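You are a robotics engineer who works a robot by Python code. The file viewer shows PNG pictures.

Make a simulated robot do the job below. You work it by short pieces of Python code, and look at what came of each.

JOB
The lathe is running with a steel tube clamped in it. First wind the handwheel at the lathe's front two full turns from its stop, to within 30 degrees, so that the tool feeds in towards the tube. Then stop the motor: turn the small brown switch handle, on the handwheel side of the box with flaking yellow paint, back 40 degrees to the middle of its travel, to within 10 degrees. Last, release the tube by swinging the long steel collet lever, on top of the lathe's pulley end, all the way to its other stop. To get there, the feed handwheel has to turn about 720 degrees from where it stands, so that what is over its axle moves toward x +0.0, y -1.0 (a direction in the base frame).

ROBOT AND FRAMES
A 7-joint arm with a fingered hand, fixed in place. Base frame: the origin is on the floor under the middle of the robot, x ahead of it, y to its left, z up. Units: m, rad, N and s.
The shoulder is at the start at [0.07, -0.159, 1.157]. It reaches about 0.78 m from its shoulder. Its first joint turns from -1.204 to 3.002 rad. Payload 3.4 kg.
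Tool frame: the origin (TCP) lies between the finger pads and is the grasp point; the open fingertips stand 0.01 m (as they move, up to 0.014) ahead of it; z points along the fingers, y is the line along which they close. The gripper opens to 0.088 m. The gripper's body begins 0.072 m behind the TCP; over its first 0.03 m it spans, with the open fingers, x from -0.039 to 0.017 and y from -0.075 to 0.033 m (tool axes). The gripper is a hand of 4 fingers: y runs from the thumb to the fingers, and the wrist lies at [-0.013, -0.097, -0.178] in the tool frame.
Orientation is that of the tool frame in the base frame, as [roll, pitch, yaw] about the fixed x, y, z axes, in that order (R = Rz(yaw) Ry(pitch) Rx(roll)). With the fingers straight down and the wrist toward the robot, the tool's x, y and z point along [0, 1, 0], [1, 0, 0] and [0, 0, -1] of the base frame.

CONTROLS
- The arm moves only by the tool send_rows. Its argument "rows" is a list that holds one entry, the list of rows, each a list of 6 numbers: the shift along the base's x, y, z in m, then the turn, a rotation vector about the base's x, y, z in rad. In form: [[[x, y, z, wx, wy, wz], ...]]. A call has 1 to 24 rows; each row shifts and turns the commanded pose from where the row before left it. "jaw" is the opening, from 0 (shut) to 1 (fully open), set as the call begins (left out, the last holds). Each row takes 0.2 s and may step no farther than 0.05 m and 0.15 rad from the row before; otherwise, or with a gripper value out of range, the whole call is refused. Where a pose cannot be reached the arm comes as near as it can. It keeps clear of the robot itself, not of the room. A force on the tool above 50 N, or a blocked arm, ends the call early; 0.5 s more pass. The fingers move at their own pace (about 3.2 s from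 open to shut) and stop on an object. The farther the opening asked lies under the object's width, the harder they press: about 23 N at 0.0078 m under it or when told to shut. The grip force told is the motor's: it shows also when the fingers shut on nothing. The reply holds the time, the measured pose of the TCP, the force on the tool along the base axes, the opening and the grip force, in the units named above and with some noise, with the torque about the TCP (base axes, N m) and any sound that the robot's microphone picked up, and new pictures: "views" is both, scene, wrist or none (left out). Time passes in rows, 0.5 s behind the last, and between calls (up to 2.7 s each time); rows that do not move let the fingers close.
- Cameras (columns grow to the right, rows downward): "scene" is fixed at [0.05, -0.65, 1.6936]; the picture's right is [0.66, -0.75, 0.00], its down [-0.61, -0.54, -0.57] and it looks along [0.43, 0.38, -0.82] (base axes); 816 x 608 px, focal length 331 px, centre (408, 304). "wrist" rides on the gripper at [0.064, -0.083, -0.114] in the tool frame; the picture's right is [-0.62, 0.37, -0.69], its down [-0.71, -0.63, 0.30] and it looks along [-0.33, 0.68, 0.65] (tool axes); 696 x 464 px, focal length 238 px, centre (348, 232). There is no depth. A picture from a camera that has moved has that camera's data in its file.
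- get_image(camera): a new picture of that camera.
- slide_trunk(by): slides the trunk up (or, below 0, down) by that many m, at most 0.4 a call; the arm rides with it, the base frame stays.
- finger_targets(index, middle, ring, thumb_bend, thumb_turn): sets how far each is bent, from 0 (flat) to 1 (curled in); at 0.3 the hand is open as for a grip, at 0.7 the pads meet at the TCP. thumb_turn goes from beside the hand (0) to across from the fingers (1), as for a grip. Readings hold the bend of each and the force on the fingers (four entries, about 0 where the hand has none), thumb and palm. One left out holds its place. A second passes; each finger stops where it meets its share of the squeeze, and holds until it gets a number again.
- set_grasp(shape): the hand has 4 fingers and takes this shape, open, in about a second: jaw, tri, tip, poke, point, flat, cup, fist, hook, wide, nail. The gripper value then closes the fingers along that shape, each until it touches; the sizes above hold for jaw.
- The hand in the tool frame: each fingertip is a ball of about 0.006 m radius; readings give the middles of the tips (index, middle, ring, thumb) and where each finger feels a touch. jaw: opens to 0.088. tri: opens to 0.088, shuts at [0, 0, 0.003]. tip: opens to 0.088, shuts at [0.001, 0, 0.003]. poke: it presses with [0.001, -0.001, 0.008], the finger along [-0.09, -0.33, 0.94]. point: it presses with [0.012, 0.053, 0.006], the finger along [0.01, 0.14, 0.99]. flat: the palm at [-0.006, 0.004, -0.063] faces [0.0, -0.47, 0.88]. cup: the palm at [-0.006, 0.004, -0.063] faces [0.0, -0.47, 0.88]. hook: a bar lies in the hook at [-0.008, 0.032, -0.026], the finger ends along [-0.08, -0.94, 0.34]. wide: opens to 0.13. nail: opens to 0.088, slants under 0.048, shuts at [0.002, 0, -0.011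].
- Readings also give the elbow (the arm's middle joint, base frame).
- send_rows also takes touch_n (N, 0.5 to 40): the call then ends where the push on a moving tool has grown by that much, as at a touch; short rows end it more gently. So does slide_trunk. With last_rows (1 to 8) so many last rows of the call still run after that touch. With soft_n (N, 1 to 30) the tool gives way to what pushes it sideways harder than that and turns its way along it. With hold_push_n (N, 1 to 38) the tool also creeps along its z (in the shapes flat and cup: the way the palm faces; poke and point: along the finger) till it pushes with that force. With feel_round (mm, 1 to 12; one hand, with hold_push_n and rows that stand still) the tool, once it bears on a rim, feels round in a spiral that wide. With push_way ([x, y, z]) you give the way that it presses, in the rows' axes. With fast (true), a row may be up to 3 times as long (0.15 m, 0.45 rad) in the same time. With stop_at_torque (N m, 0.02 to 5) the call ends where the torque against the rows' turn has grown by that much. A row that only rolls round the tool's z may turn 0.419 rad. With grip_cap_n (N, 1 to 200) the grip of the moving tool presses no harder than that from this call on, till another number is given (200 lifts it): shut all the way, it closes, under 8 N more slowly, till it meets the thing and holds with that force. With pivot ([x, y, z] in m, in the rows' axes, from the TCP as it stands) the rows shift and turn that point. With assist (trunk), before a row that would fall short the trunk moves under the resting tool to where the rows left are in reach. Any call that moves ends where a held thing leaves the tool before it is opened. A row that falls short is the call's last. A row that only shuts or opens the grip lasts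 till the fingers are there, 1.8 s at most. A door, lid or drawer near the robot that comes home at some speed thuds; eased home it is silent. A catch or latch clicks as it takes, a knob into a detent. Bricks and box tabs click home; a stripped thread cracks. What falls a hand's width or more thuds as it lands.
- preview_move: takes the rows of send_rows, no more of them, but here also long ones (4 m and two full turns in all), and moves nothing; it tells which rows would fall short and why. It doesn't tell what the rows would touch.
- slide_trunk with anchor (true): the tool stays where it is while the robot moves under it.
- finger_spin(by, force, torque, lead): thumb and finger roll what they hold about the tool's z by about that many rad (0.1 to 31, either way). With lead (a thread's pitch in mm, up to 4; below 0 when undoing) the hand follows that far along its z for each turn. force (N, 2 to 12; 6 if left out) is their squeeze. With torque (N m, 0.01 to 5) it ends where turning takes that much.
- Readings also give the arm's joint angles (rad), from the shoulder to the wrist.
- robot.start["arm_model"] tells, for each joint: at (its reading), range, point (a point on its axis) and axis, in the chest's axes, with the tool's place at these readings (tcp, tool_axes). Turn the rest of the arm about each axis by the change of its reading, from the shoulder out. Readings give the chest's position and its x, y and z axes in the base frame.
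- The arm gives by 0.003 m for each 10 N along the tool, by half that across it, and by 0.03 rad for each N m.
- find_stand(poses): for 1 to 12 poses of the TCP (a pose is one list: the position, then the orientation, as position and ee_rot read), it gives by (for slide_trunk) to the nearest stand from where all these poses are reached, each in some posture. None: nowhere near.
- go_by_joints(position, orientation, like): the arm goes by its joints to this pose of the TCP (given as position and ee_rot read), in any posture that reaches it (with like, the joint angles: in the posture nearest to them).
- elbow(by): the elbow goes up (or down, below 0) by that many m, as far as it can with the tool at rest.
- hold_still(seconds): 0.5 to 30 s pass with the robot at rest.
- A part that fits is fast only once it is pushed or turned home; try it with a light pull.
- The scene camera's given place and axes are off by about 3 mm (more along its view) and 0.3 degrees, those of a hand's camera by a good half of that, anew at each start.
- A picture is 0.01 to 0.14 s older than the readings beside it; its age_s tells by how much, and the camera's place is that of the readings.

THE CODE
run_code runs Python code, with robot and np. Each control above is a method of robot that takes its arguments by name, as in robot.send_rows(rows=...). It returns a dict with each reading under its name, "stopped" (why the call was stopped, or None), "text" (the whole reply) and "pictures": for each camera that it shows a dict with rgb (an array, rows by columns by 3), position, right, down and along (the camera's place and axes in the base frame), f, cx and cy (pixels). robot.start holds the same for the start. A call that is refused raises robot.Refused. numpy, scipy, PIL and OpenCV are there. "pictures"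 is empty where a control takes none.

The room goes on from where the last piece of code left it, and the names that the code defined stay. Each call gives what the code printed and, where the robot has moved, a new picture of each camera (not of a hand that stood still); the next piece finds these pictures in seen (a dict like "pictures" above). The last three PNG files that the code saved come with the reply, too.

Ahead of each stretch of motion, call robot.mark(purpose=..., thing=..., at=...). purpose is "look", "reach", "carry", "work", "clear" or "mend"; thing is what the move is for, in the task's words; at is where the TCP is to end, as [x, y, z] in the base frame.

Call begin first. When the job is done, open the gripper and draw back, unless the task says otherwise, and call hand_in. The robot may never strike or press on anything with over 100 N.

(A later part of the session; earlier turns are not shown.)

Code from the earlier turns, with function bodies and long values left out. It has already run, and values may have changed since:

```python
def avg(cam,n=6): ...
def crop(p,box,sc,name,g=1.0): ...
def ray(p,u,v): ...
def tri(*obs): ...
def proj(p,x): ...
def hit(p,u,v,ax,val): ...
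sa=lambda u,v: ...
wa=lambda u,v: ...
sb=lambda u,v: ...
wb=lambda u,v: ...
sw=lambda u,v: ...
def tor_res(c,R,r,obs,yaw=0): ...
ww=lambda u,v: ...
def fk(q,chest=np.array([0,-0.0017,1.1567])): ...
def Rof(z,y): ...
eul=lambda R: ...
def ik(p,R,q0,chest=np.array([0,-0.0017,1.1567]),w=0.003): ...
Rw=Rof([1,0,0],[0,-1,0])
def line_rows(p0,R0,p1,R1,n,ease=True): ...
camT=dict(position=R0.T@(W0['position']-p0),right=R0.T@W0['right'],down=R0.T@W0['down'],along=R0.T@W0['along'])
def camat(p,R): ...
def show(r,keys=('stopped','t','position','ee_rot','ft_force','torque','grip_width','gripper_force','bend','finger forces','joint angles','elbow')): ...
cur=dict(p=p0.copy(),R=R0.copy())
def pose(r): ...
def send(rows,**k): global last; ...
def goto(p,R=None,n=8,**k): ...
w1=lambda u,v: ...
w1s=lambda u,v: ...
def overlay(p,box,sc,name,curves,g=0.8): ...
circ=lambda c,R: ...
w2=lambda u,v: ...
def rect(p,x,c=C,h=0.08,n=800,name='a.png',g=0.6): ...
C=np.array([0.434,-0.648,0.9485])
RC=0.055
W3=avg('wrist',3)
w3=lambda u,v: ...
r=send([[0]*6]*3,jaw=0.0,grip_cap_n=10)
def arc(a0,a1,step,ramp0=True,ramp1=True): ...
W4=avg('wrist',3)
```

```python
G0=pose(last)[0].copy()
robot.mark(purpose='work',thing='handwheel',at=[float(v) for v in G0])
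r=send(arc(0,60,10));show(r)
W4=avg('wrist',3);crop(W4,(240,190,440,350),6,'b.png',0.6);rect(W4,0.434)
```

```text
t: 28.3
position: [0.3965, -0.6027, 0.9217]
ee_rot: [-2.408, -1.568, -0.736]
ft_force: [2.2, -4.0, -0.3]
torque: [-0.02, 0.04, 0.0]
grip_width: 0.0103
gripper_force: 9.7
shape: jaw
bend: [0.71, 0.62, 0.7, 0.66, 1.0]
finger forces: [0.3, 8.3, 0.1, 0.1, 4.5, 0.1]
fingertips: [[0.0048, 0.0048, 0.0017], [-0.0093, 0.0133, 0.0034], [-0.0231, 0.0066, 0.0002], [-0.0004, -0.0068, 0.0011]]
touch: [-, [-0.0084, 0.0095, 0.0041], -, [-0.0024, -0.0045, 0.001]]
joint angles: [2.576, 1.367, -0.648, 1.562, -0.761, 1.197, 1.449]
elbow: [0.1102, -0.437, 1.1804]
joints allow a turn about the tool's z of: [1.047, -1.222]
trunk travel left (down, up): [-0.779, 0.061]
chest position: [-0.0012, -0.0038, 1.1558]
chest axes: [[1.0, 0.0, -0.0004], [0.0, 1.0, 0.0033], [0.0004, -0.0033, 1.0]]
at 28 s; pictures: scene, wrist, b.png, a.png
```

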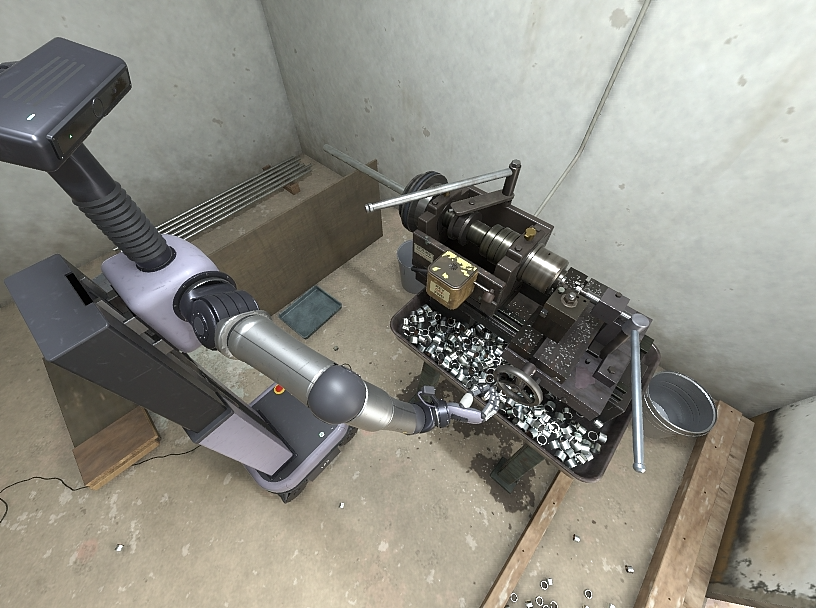

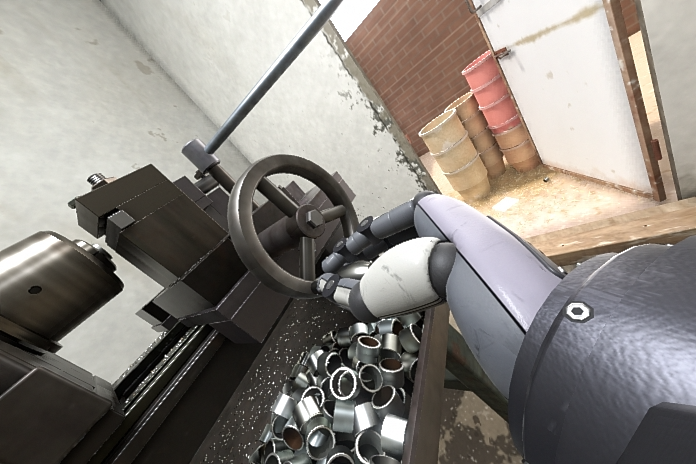

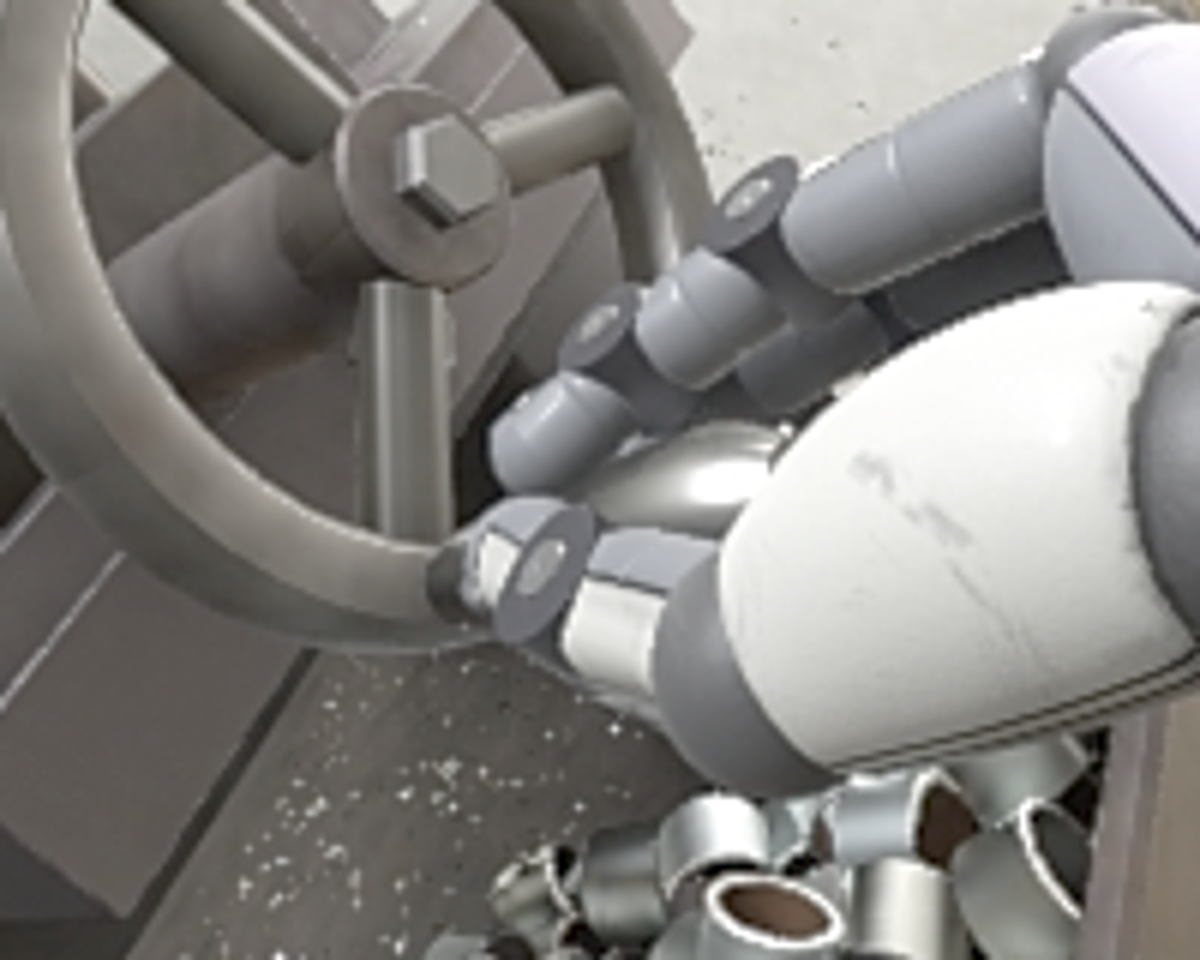

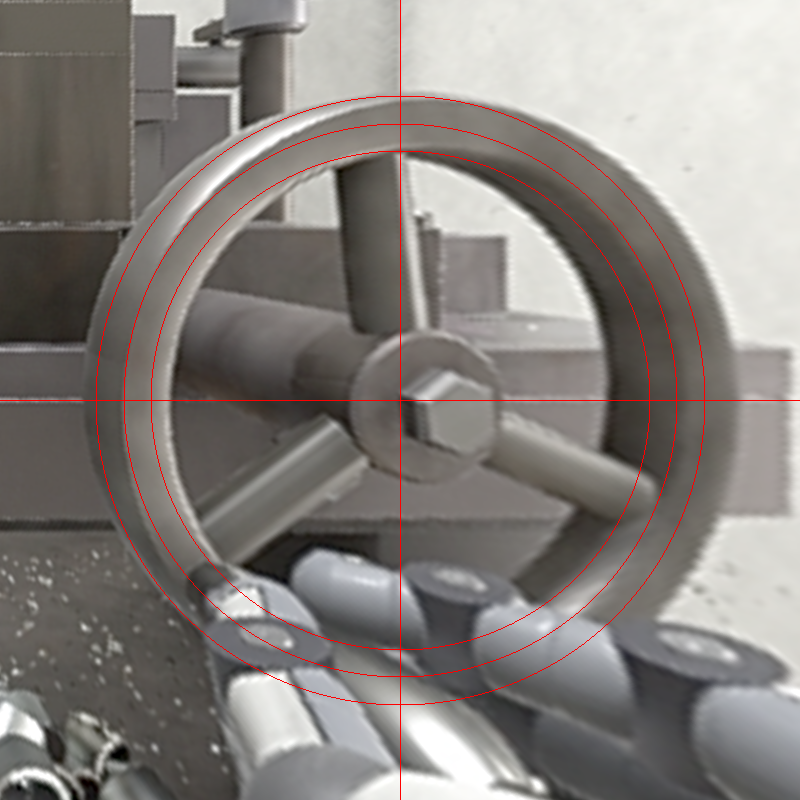

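```python
r=last=robot.finger_targets(index=0.76,ring=0.80);show(r)
W4=avg('wrist',3);crop(W4,(280,220,400,320),10,'b.png',0.6)
S4=avg('scene',3);crop(S4,(440,350,560,440),10,'a.png',0.8)
```

```text
t: 32.1
position: [0.3959, -0.6026, 0.9224]
ee_rot: [1.659, -1.57, 1.481]
ft_force: [2.0, -3.5, -0.4]
mean force: [2.39, -5.04, 0.11]
torque: [-0.03, -0.01, -0.02]
grip_width: 0.0004
gripper_force: 4.7
shape: fingers
bend: [0.73, 0.62, 0.75, 0.67, 1.0]
finger forces: [0.1, 5.7, 0.0, 0.0, 4.0, 0.0]
fingertips: [[0.0046, 0.0012, -0.0013], [-0.0098, 0.0143, 0.0039], [-0.0223, -0.0056, -0.0069], [-0.0004, -0.0068, 0.0011]]
touch: [-, [-0.0084, 0.0104, 0.0041], -, [-0.0012, -0.0044, 0.0016]]
joint angles: [2.576, 1.365, -0.649, 1.564, -0.761, 1.203, 1.45]
elbow: [0.1102, -0.437, 1.1804]
trunk travel left (down, up): [-0.779, 0.061]
chest position: [-0.0014, -0.0035, 1.1558]
chest axes: [[1.0, 0.0, -0.0003], [0.0, 1.0, 0.0029], [0.0003, -0.0029, 1.0]]
at 33 s; pictures: scene, wrist, b.png, a.png
```

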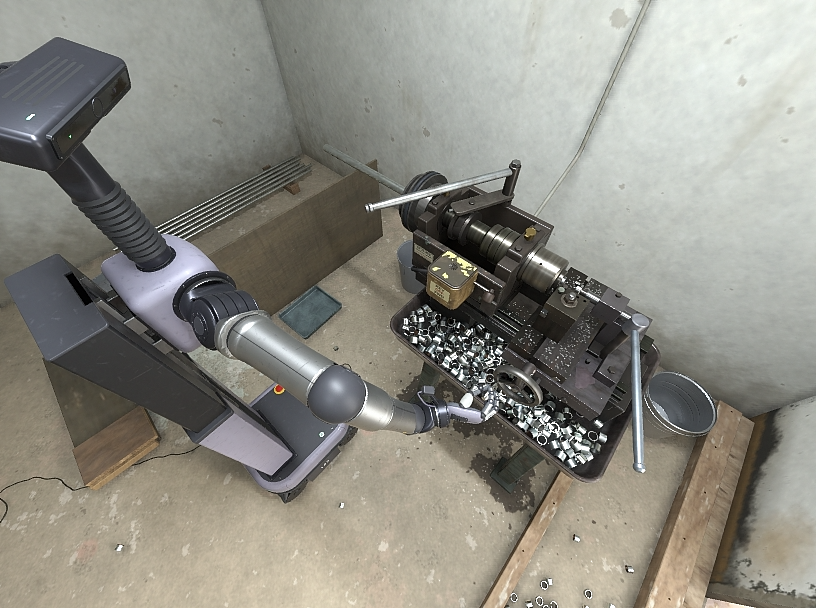

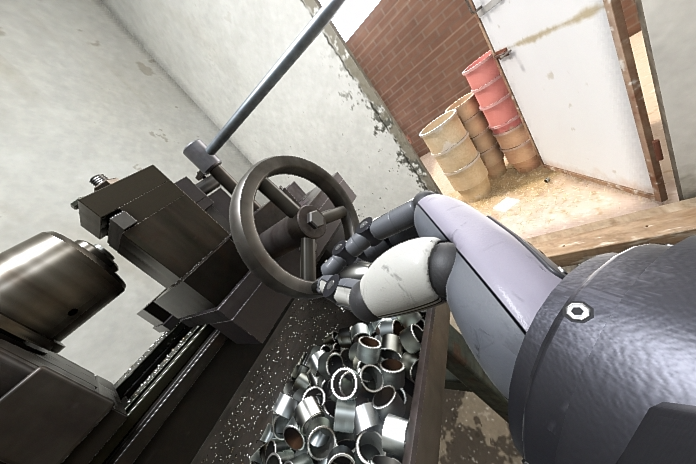

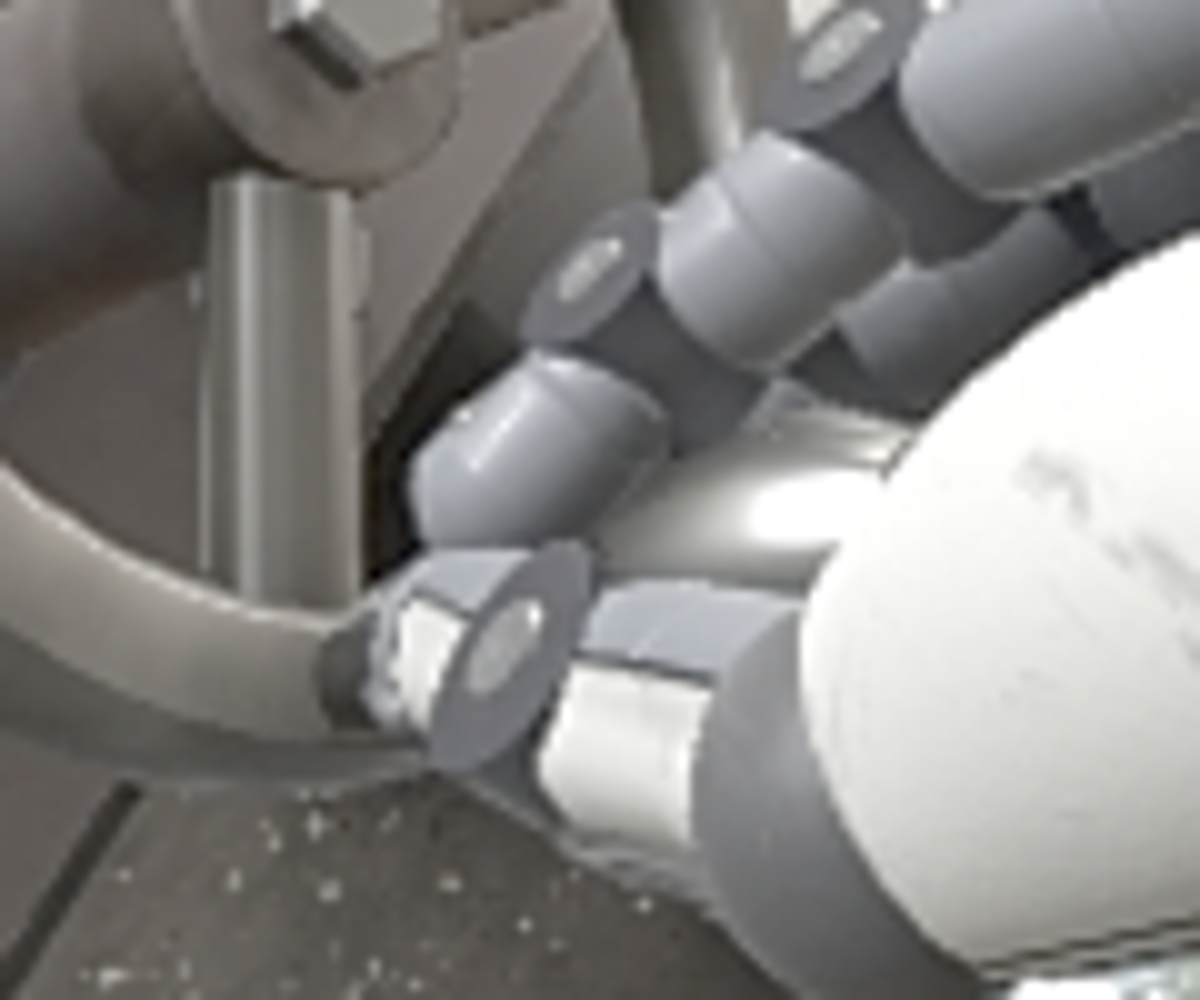

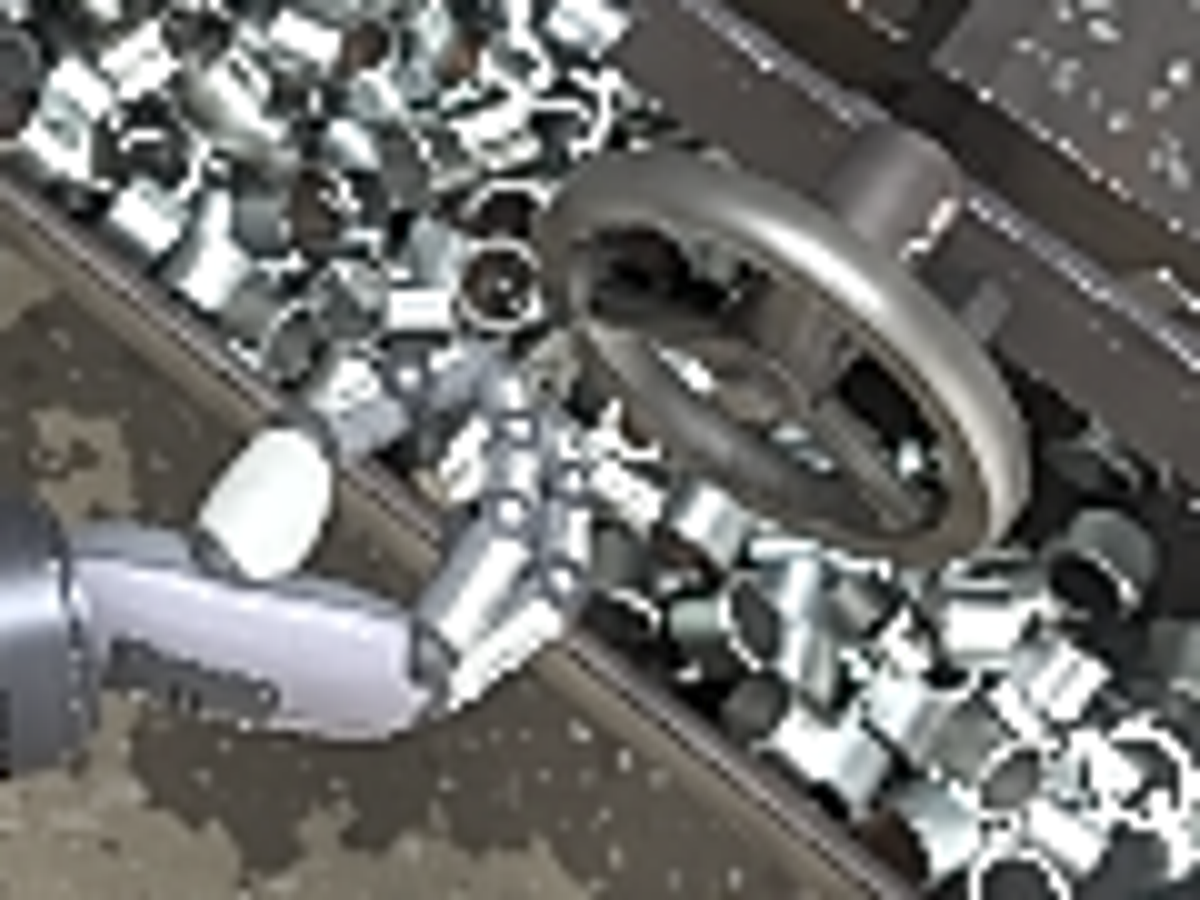

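```python
cmd=G0+np.array([0,0.055*np.sin(np.radians(60)),0.055*(1-np.cos(np.radians(60)))])
CT=np.array([0.3960,-0.6460,0.9555]);RC=0.0545
def wind(a1,step,ramp0=True,ramp1=True,**k):
    global cmd,ang
    n=int(np.ceil(abs(a1-ang)/step))+(ramp0+ramp1)//2
    v=np.ones(n)
    if ramp0:v[0]=0.5
    if ramp1:v[-1]=0.5
    a=np.radians(ang+(a1-ang)*np.r_[0,np.cumsum(v)]/v.sum())
    P=CT+np.c_[0*a,RC*np.sin(a),-RC*np.cos(a)]
    P=P+np.outer(np.clip(1-np.arange(n+1)/3,0,1),cmd-P[0])
    r=send([np.r_[d,0,0,0] for d in np.diff(P,axis=0)],**k)
    cmd=P[-1];ang=a1
    print('cmd',cmd);return r
ang=54.7
r=wind(125,10);show(r)
W4=avg('wrist',3);crop(W4,(280,220,400,320),8,'b.png',0.6);rect(W4,0.434)
```

```text
cmd [ 0.396  -0.6014  0.9868]
t: 37.0
position: [0.3972, -0.5934, 0.9451]
ee_rot: [-1.278, -1.568, -1.864]
ft_force: [-1.5, -0.7, -1.7]
torque: [0.03, -0.11, -0.04]
grip_width: 0.0004
gripper_force: 7.6
shape: fingers
bend: [0.73, 0.64, 0.76, 0.68, 1.0]
finger forces: [0.1, 3.0, 5.2, 0.0, 6.4, 0.0]
fingertips: [[0.0047, -0.0004, -0.001], [-0.0095, 0.0124, 0.0029], [-0.0205, -0.0088, -0.0077], [-0.0003, -0.0078, 0.0023]]
touch: [-, [-0.0095, 0.0085, 0.0025], [-0.0186, 0.0011, -0.011], [-0.0012, -0.0044, 0.0001]]
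joint angles: [2.601, 1.253, -0.721, 1.658, -0.689, 1.248, 1.482]
elbow: [0.124, -0.4263, 1.2021]
joints allow a turn about the tool's z of: [1.047, -1.396]
trunk travel left (down, up): [-0.779, 0.061]
chest position: [0.0006, -0.0033, 1.1559]
chest axes: [[1.0, 0.0, 0.0001], [0.0, 1.0, 0.0024], [-0.0001, -0.0024, 1.0]]
stopped in row 4: the held thing left the tool; the commanded pose is now the measured one
at 37 s; pictures: scene, wrist, b.png, a.png
```

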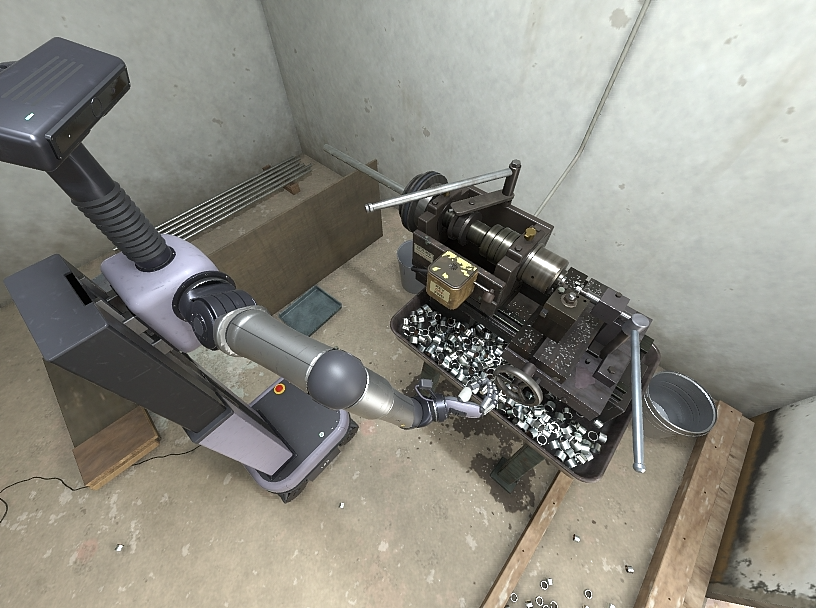

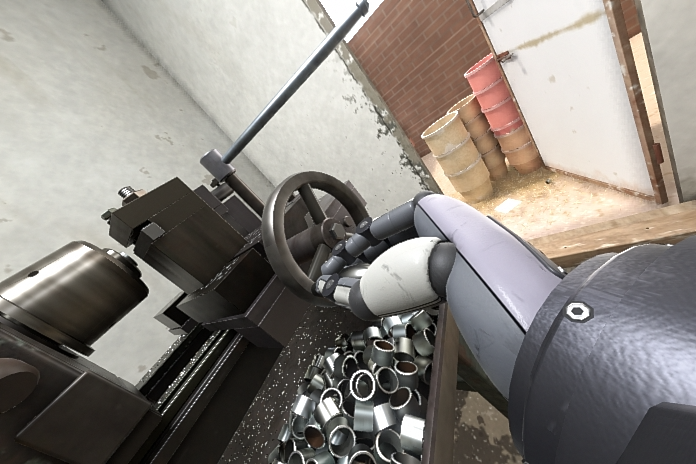

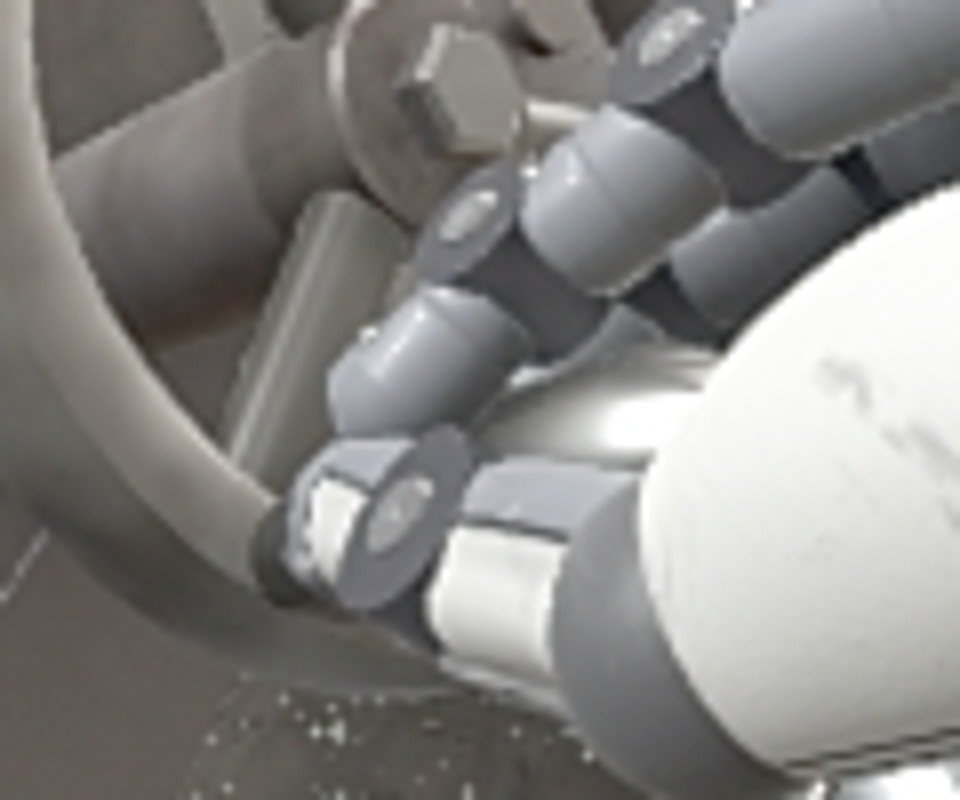

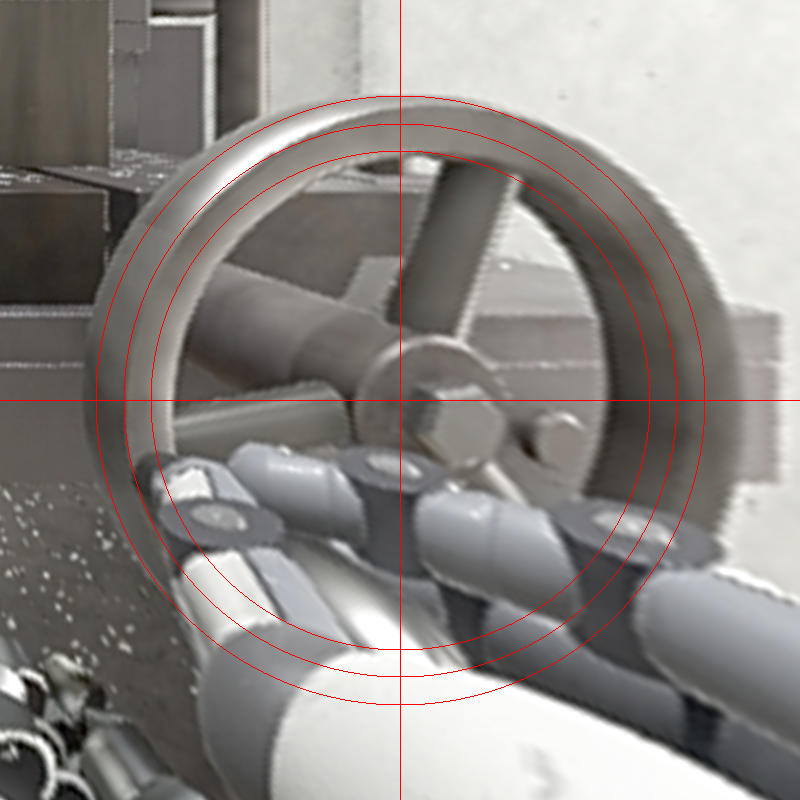

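```python
def resync():
    global cmd,ang
    cmd=pose(last)[0].copy();d=cmd-CT
    a=np.degrees(np.arctan2(d[1],-d[2]));ang=a+360*round((ang-a-90)/360)
CT=np.array([0.3965,-0.6472,0.9562])
resync();print(ang)
r=wind(170,12);show(r)
if r['stopped']:resync()
W4=avg('wrist',3);crop(W4,(280,220,400,320),8,'b.png',0.6);rect(W4,0.434)
```

```text
78.34232875688245
cmd [ 0.3965 -0.6377  1.0099]
t: 42.2
position: [0.3965, -0.6373, 1.0098]
ee_rot: [-1.385, -1.566, -1.758]
ft_force: [0.4, 3.3, -3.1]
torque: [0.07, -0.18, -0.06]
grip_width: 0.0004
gripper_force: 10.8
shape: fingers
bend: [0.73, 0.66, 0.77, 0.68, 1.0]
finger forces: [0.0, 0.8, 10.3, 0.0, 9.9, 0.0]
fingertips: [[0.0047, -0.0004, -0.001], [-0.01, 0.0108, 0.0015], [-0.0212, -0.011, -0.0088], [0.0006, -0.0072, 0.002]]
touch: [-, [-0.0102, 0.0066, 0.0017], [-0.0194, -0.0027, -0.012], [-0.0006, -0.0053, 0.0016]]
joint angles: [2.609, 1.033, -0.867, 1.616, -0.637, 1.182, 1.74]
elbow: [0.1494, -0.4119, 1.2566]
joints allow a turn about the tool's z of: [0.873, -1.571]
trunk travel left (down, up): [-0.779, 0.061]
chest position: [0.0003, -0.0031, 1.1564]
chest axes: [[1.0, 0.0, -0.0004], [0.0, 1.0, 0.0018], [0.0004, -0.0018, 1.0]]
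at 42 s; pictures: scene, wrist, b.png, a.png
```

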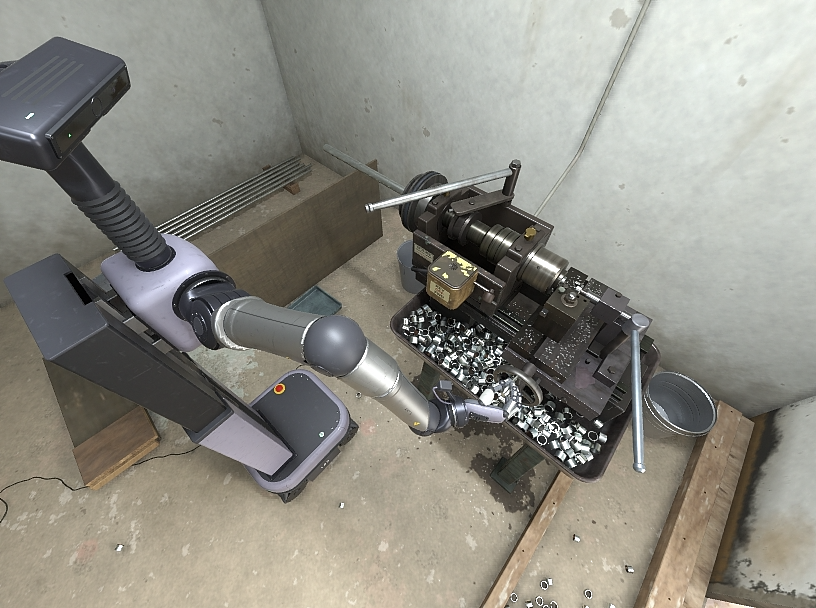

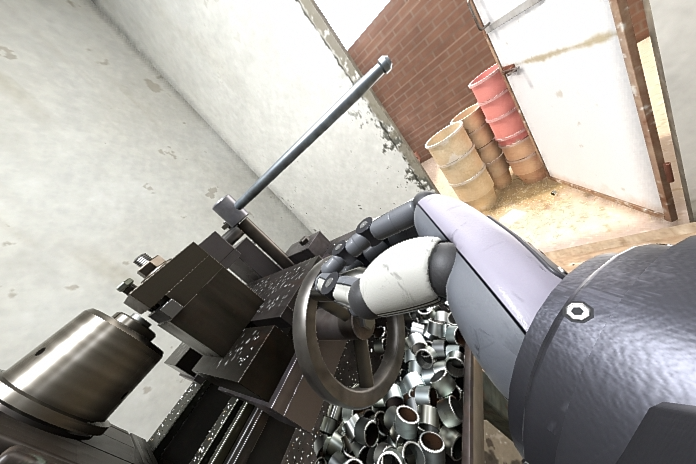

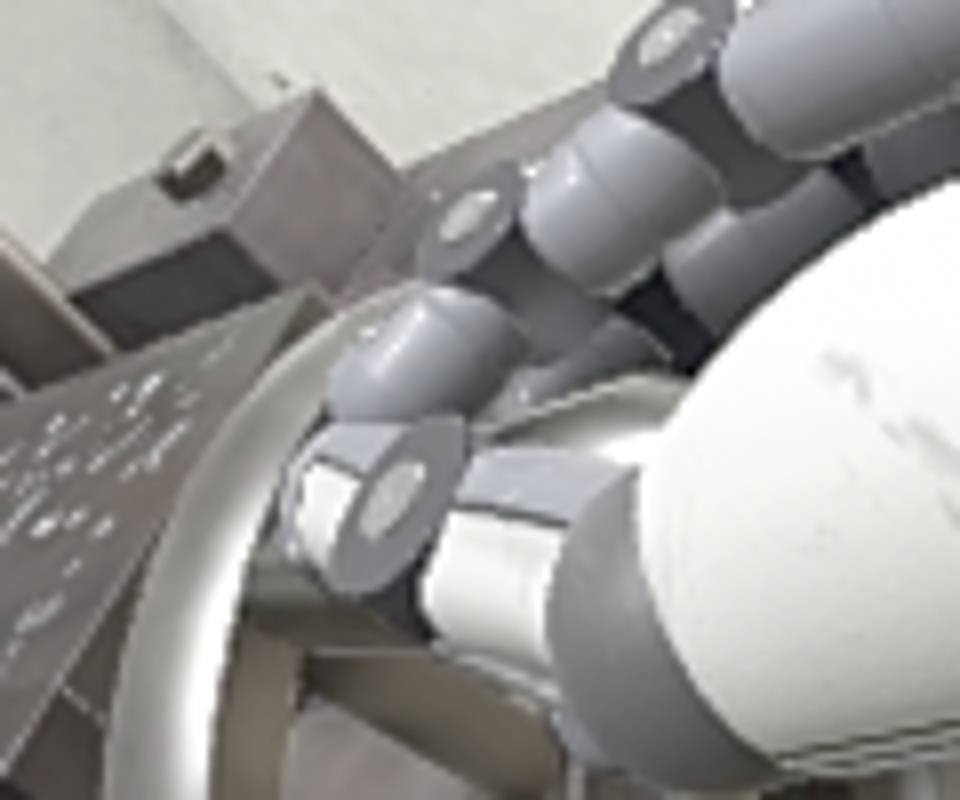

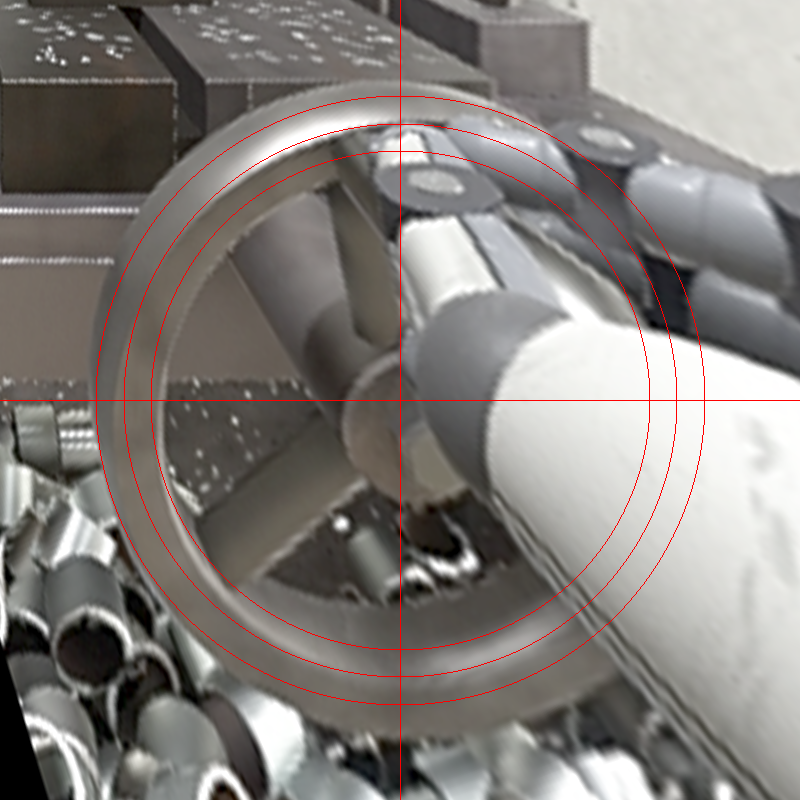

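```python
CT=np.array([0.3960,-0.6465,0.9565])
r=wind(260,12);show(r)
if r['stopped']:resync()
W4=avg('wrist',3);crop(W4,(280,220,400,320),8,'b.png',0.6);rect(W4,0.434)
```

```text
cmd [ 0.396  -0.7002  0.966 ]
t: 47.3
position: [0.396, -0.7008, 0.9676]
ee_rot: [0.552, -1.567, 2.59]
ft_force: [1.7, -1.4, 3.5]
torque: [-0.01, 0.02, 0.01]
grip_width: 0.0004
gripper_force: 3.9
shape: fingers
bend: [0.73, 0.66, 0.76, 0.68, 1.0]
finger forces: [0.0, 1.7, 0.7, 0.0, 4.9, 0.0]
fingertips: [[0.0047, -0.0004, -0.001], [-0.0101, 0.011, 0.0035], [-0.0214, -0.0078, -0.0066], [0.0022, -0.0098, 0.0028]]
touch: [-, [-0.009, 0.0071, 0.002], [-0.0174, -0.0024, -0.0097], [0.0001, -0.0052, 0.0018]]
joint angles: [2.416, 1.34, -0.555, 1.171, -0.874, 0.981, 1.803]
elbow: [0.1237, -0.4386, 1.1764]
joints allow a turn about the tool's z of: [0.698, -0.524]
trunk travel left (down, up): [-0.779, 0.061]
chest position: [-0.0001, -0.0032, 1.1565]
chest axes: [[1.0, 0.0002, 0.0], [-0.0002, 1.0, 0.0019], [0.0, -0.0019, 1.0]]
at 48 s; pictures: scene, wrist, b.png, a.png
```

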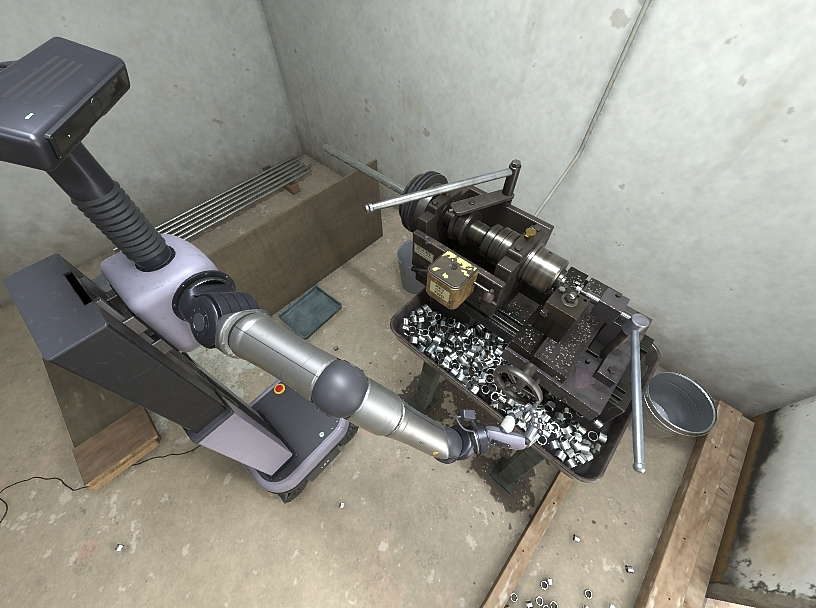

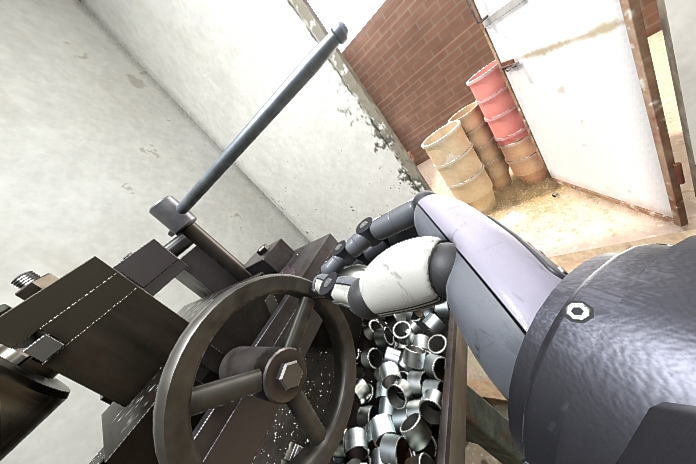

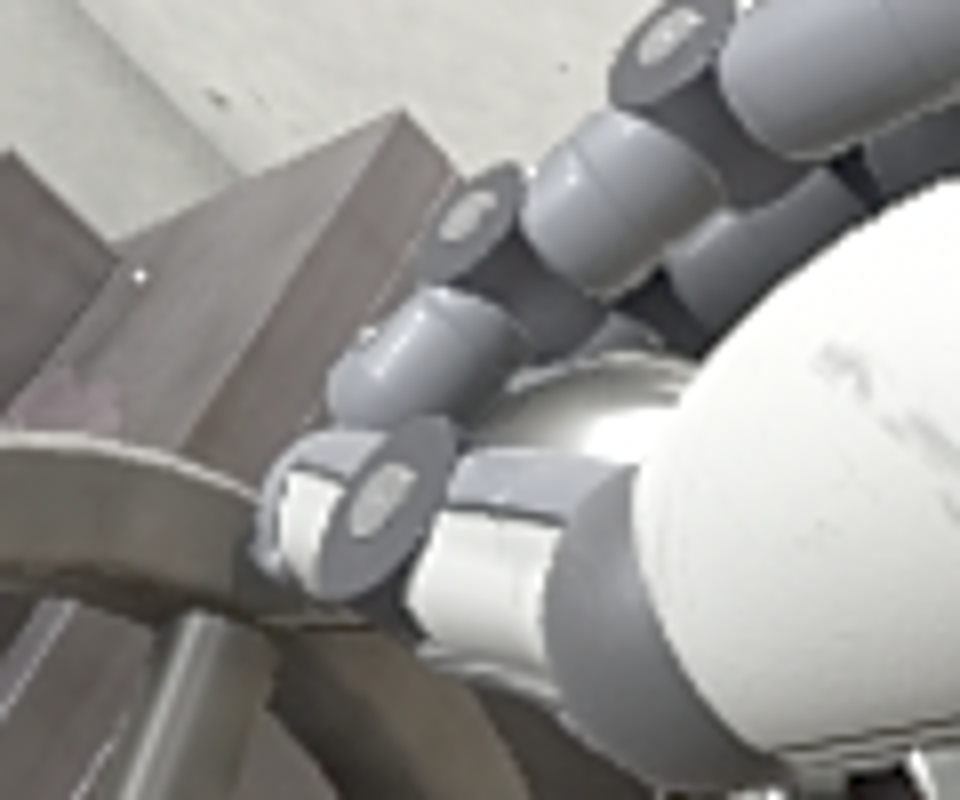

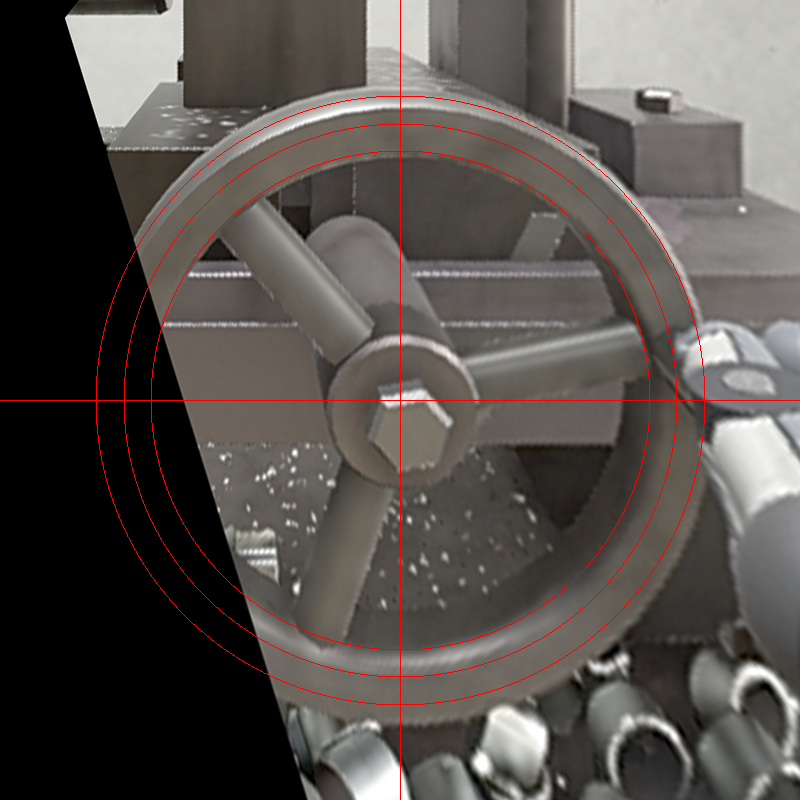

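```python
r=wind(490,12);show(r)
ok=(not r['stopped']) and sum(r['finger forces'])>3 and np.linalg.norm(r['ft_force'])<12
W4=avg('wrist',1);rect(W4,0.434,name='b.png')
if ok:
    r=wind(722,12);show(r)
if r['stopped']:resync()
W5=avg('wrist',4);rect(W5,0.434)
```

```text
cmd [ 0.396  -0.6048  0.9915]
t: 52.8
position: [0.3955, -0.6609, 0.9046]
ee_rot: [-2.802, -1.567, -0.341]
ft_force: [1.1, -1.3, 1.1]
torque: [-0.01, -0.02, -0.03]
grip_width: 0.0004
gripper_force: 6.6
shape: fingers
bend: [0.74, 0.64, 0.76, 0.68, 1.0]
finger forces: [5.1, 2.5, 1.8, 0.0, 4.0, 0.1]
fingertips: [[0.0044, -0.0002, -0.001], [-0.0102, 0.0134, 0.0034], [-0.0214, -0.008, -0.0063], [0.0005, -0.0088, 0.0033]]
touch: [[0.0008, -0.0005, -0.0007], [-0.0092, 0.0089, 0.0032], [-0.0168, 0.0002, -0.0104], [0.0007, -0.005, 0.0002]]
joint angles: [2.41, 1.677, -0.183, 1.204, -1.121, 0.878, 1.496]
elbow: [0.0667, -0.4368, 1.1121]
joints allow a turn about the tool's z of: [0.873, -0.524]
trunk travel left (down, up): [-0.779, 0.061]
chest position: [0.0006, -0.0006, 1.1562]
chest axes: [[1.0, 0.0, 0.0004], [0.0, 1.0, 0.0021], [-0.0004, -0.0021, 1.0]]
stopped in row 9: the held thing left the tool; the commanded pose is now the measured one
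at 53 s; pictures: scene, wrist, b.png, a.png
```

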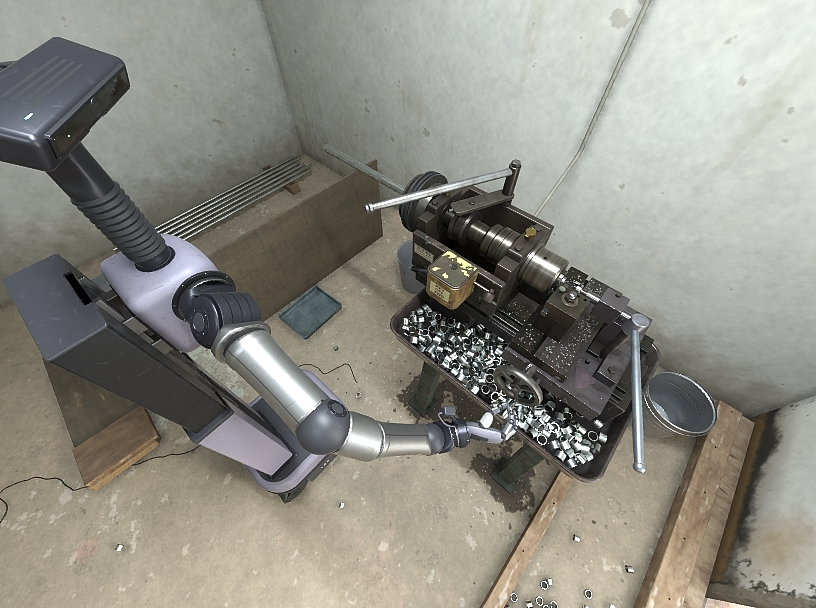

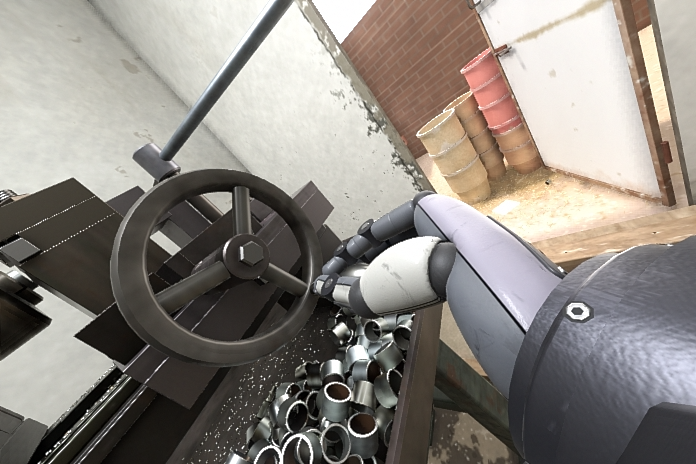

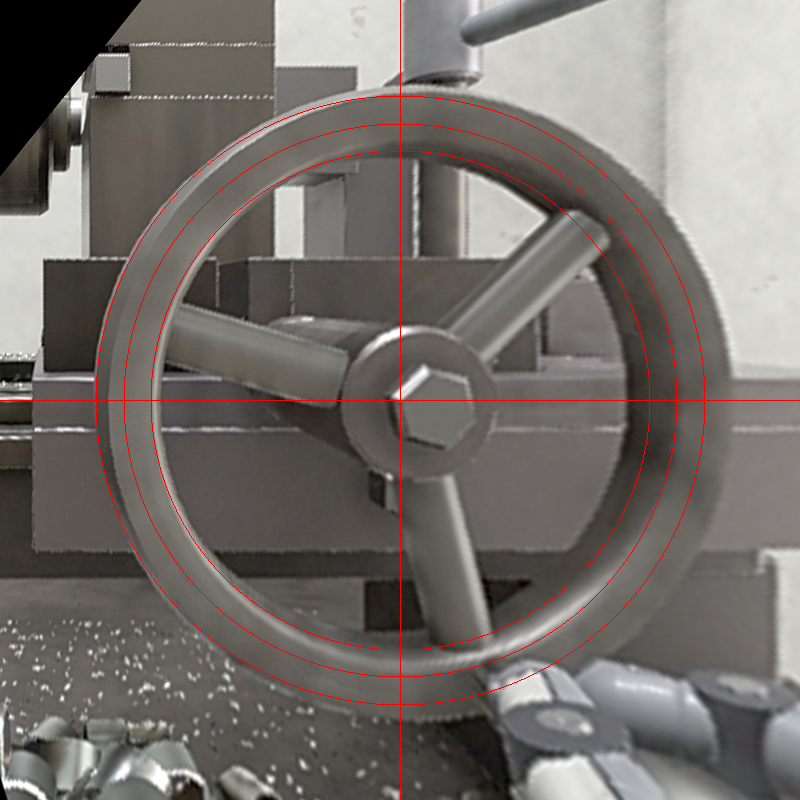

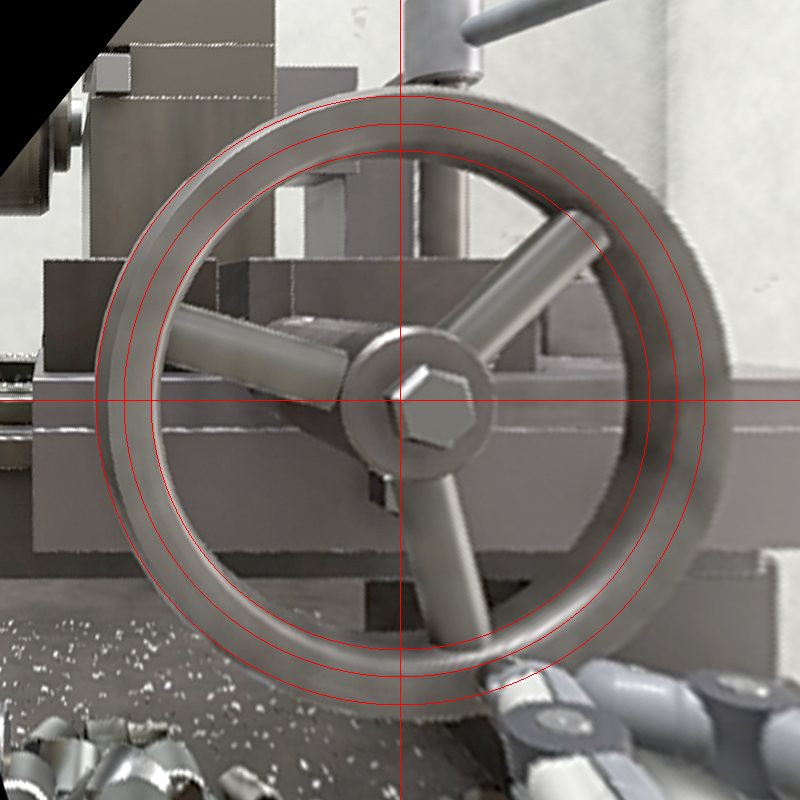

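```python
print(ang)
for it in range(7):
    a0=ang
    tgt=722 if 722-ang<270 else 615
    r=wind(tgt,12)
    print({k:r[k] for k in ('stopped','position','ft_force','finger forces','touch') if k in r})
    if r['stopped']:
        cmd=pose(last)[0].copy();d=cmd-CT
        a=np.degrees(np.arctan2(d[1],-d[2]));ang=a0-20+(a-(a0-20))%360
        print('resync',ang)
        if 'held thing' not in r['stopped']:break
    if sum(r['finger forces'])<3 or np.linalg.norm(r['ft_force'])>12 or ang>716:break
show(r)
W5=avg('wrist',4);rect(W5,0.434)
```

```text
344.49297182310715
cmd [ 0.396  -0.6991  0.9706]
{'stopped': 'stopped in row 4: the held thing left the tool; the commanded pose is now the measured one', 'position': [0.3967, -0.6284, 0.9045], 'ft_force': [0.1, -2.5, -0.6], 'finger forces': [4.3, 3.9, 2.1, 0.0, 0.0, 0.1], 'touch': [[0.0005, -0.0003, -0.0013], [-0.0096, 0.0097, 0.0032], [-0.0165, 0.0046, -0.0125], None]}
resync 379.1918277853327
cmd [ 0.396  -0.6991  0.9706]
{'stopped': None, 'position': [0.3964, -0.7007, 0.9738], 'ft_force': [0.7, -0.3, 3.5], 'finger forces': [0.0, 0.4, 1.6, 0.0, 5.3, 0.0], 'touch': [None, [-0.0098, 0.0067, 0.0022], [-0.0174, -0.0015, -0.0084], [0.0006, -0.004, 0.0018]]}
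cmd [ 0.396  -0.6446  0.902 ]
{'stopped': 'stopped in row 8: the held thing left the tool; the commanded pose is now the measured one', 'position': [0.3967, -0.6642, 0.9058], 'ft_force': [1.2, -1.4, -0.7], 'finger forces': [0.1, 2.5, 1.5, 0.1, 0.1, 0.1], 'touch': [None, [-0.0114, 0.0088, 0.0033], [-0.0171, 0.0027, -0.0093], None]}
resync 700.755270760167
cmd [ 0.396  -0.6446  0.902 ]
{'stopped': None, 'position': [0.3968, -0.6448, 0.9023], 'ft_force': [0.0, -2.8, -0.9], 'finger forces': [3.2, 3.5, 0.9, 0.0, 0.0, 0.0], 'touch': [[0.0011, 0.0014, 0.0005], [-0.0101, 0.0101, 0.0029], [-0.0167, 0.0046, -0.0121], None]}
t: 66.7
position: [0.3968, -0.6448, 0.9023]
ee_rot: [-2.821, -1.569, -0.322]
ft_force: [0.0, -2.8, -0.9]
torque: [0.0, -0.02, -0.03]
grip_width: 0.0004
gripper_force: 4.6
shape: fingers
bend: [0.72, 0.62, 0.75, 0.69, 1.0]
finger forces: [3.2, 3.5, 0.9, 0.0, 0.0, 0.0]
fingertips: [[0.0052, 0.0017, 0.0006], [-0.0112, 0.0147, 0.0033], [-0.0216, -0.0063, -0.0041], [0.0012, -0.0072, 0.0024]]
touch: [[0.0011, 0.0014, 0.0005], [-0.0101, 0.0101, 0.0029], [-0.0167, 0.0046, -0.0121], -]
joint angles: [1.953, 1.456, -0.021, 1.29, -0.86, 1.089, 1.569]
elbow: [0.1111, -0.4357, 1.1418]
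joints allow a turn about the tool's z of: [0.873, -0.873]
trunk travel left (down, up): [-0.779, 0.061]
chest position: [-0.0002, -0.0046, 1.157]
chest axes: [[1.0, 0.0, -0.0001], [0.0, 1.0, 0.0029], [0.0001, -0.0029, 1.0]]
at 67 s; pictures: scene, wrist, a.png
```

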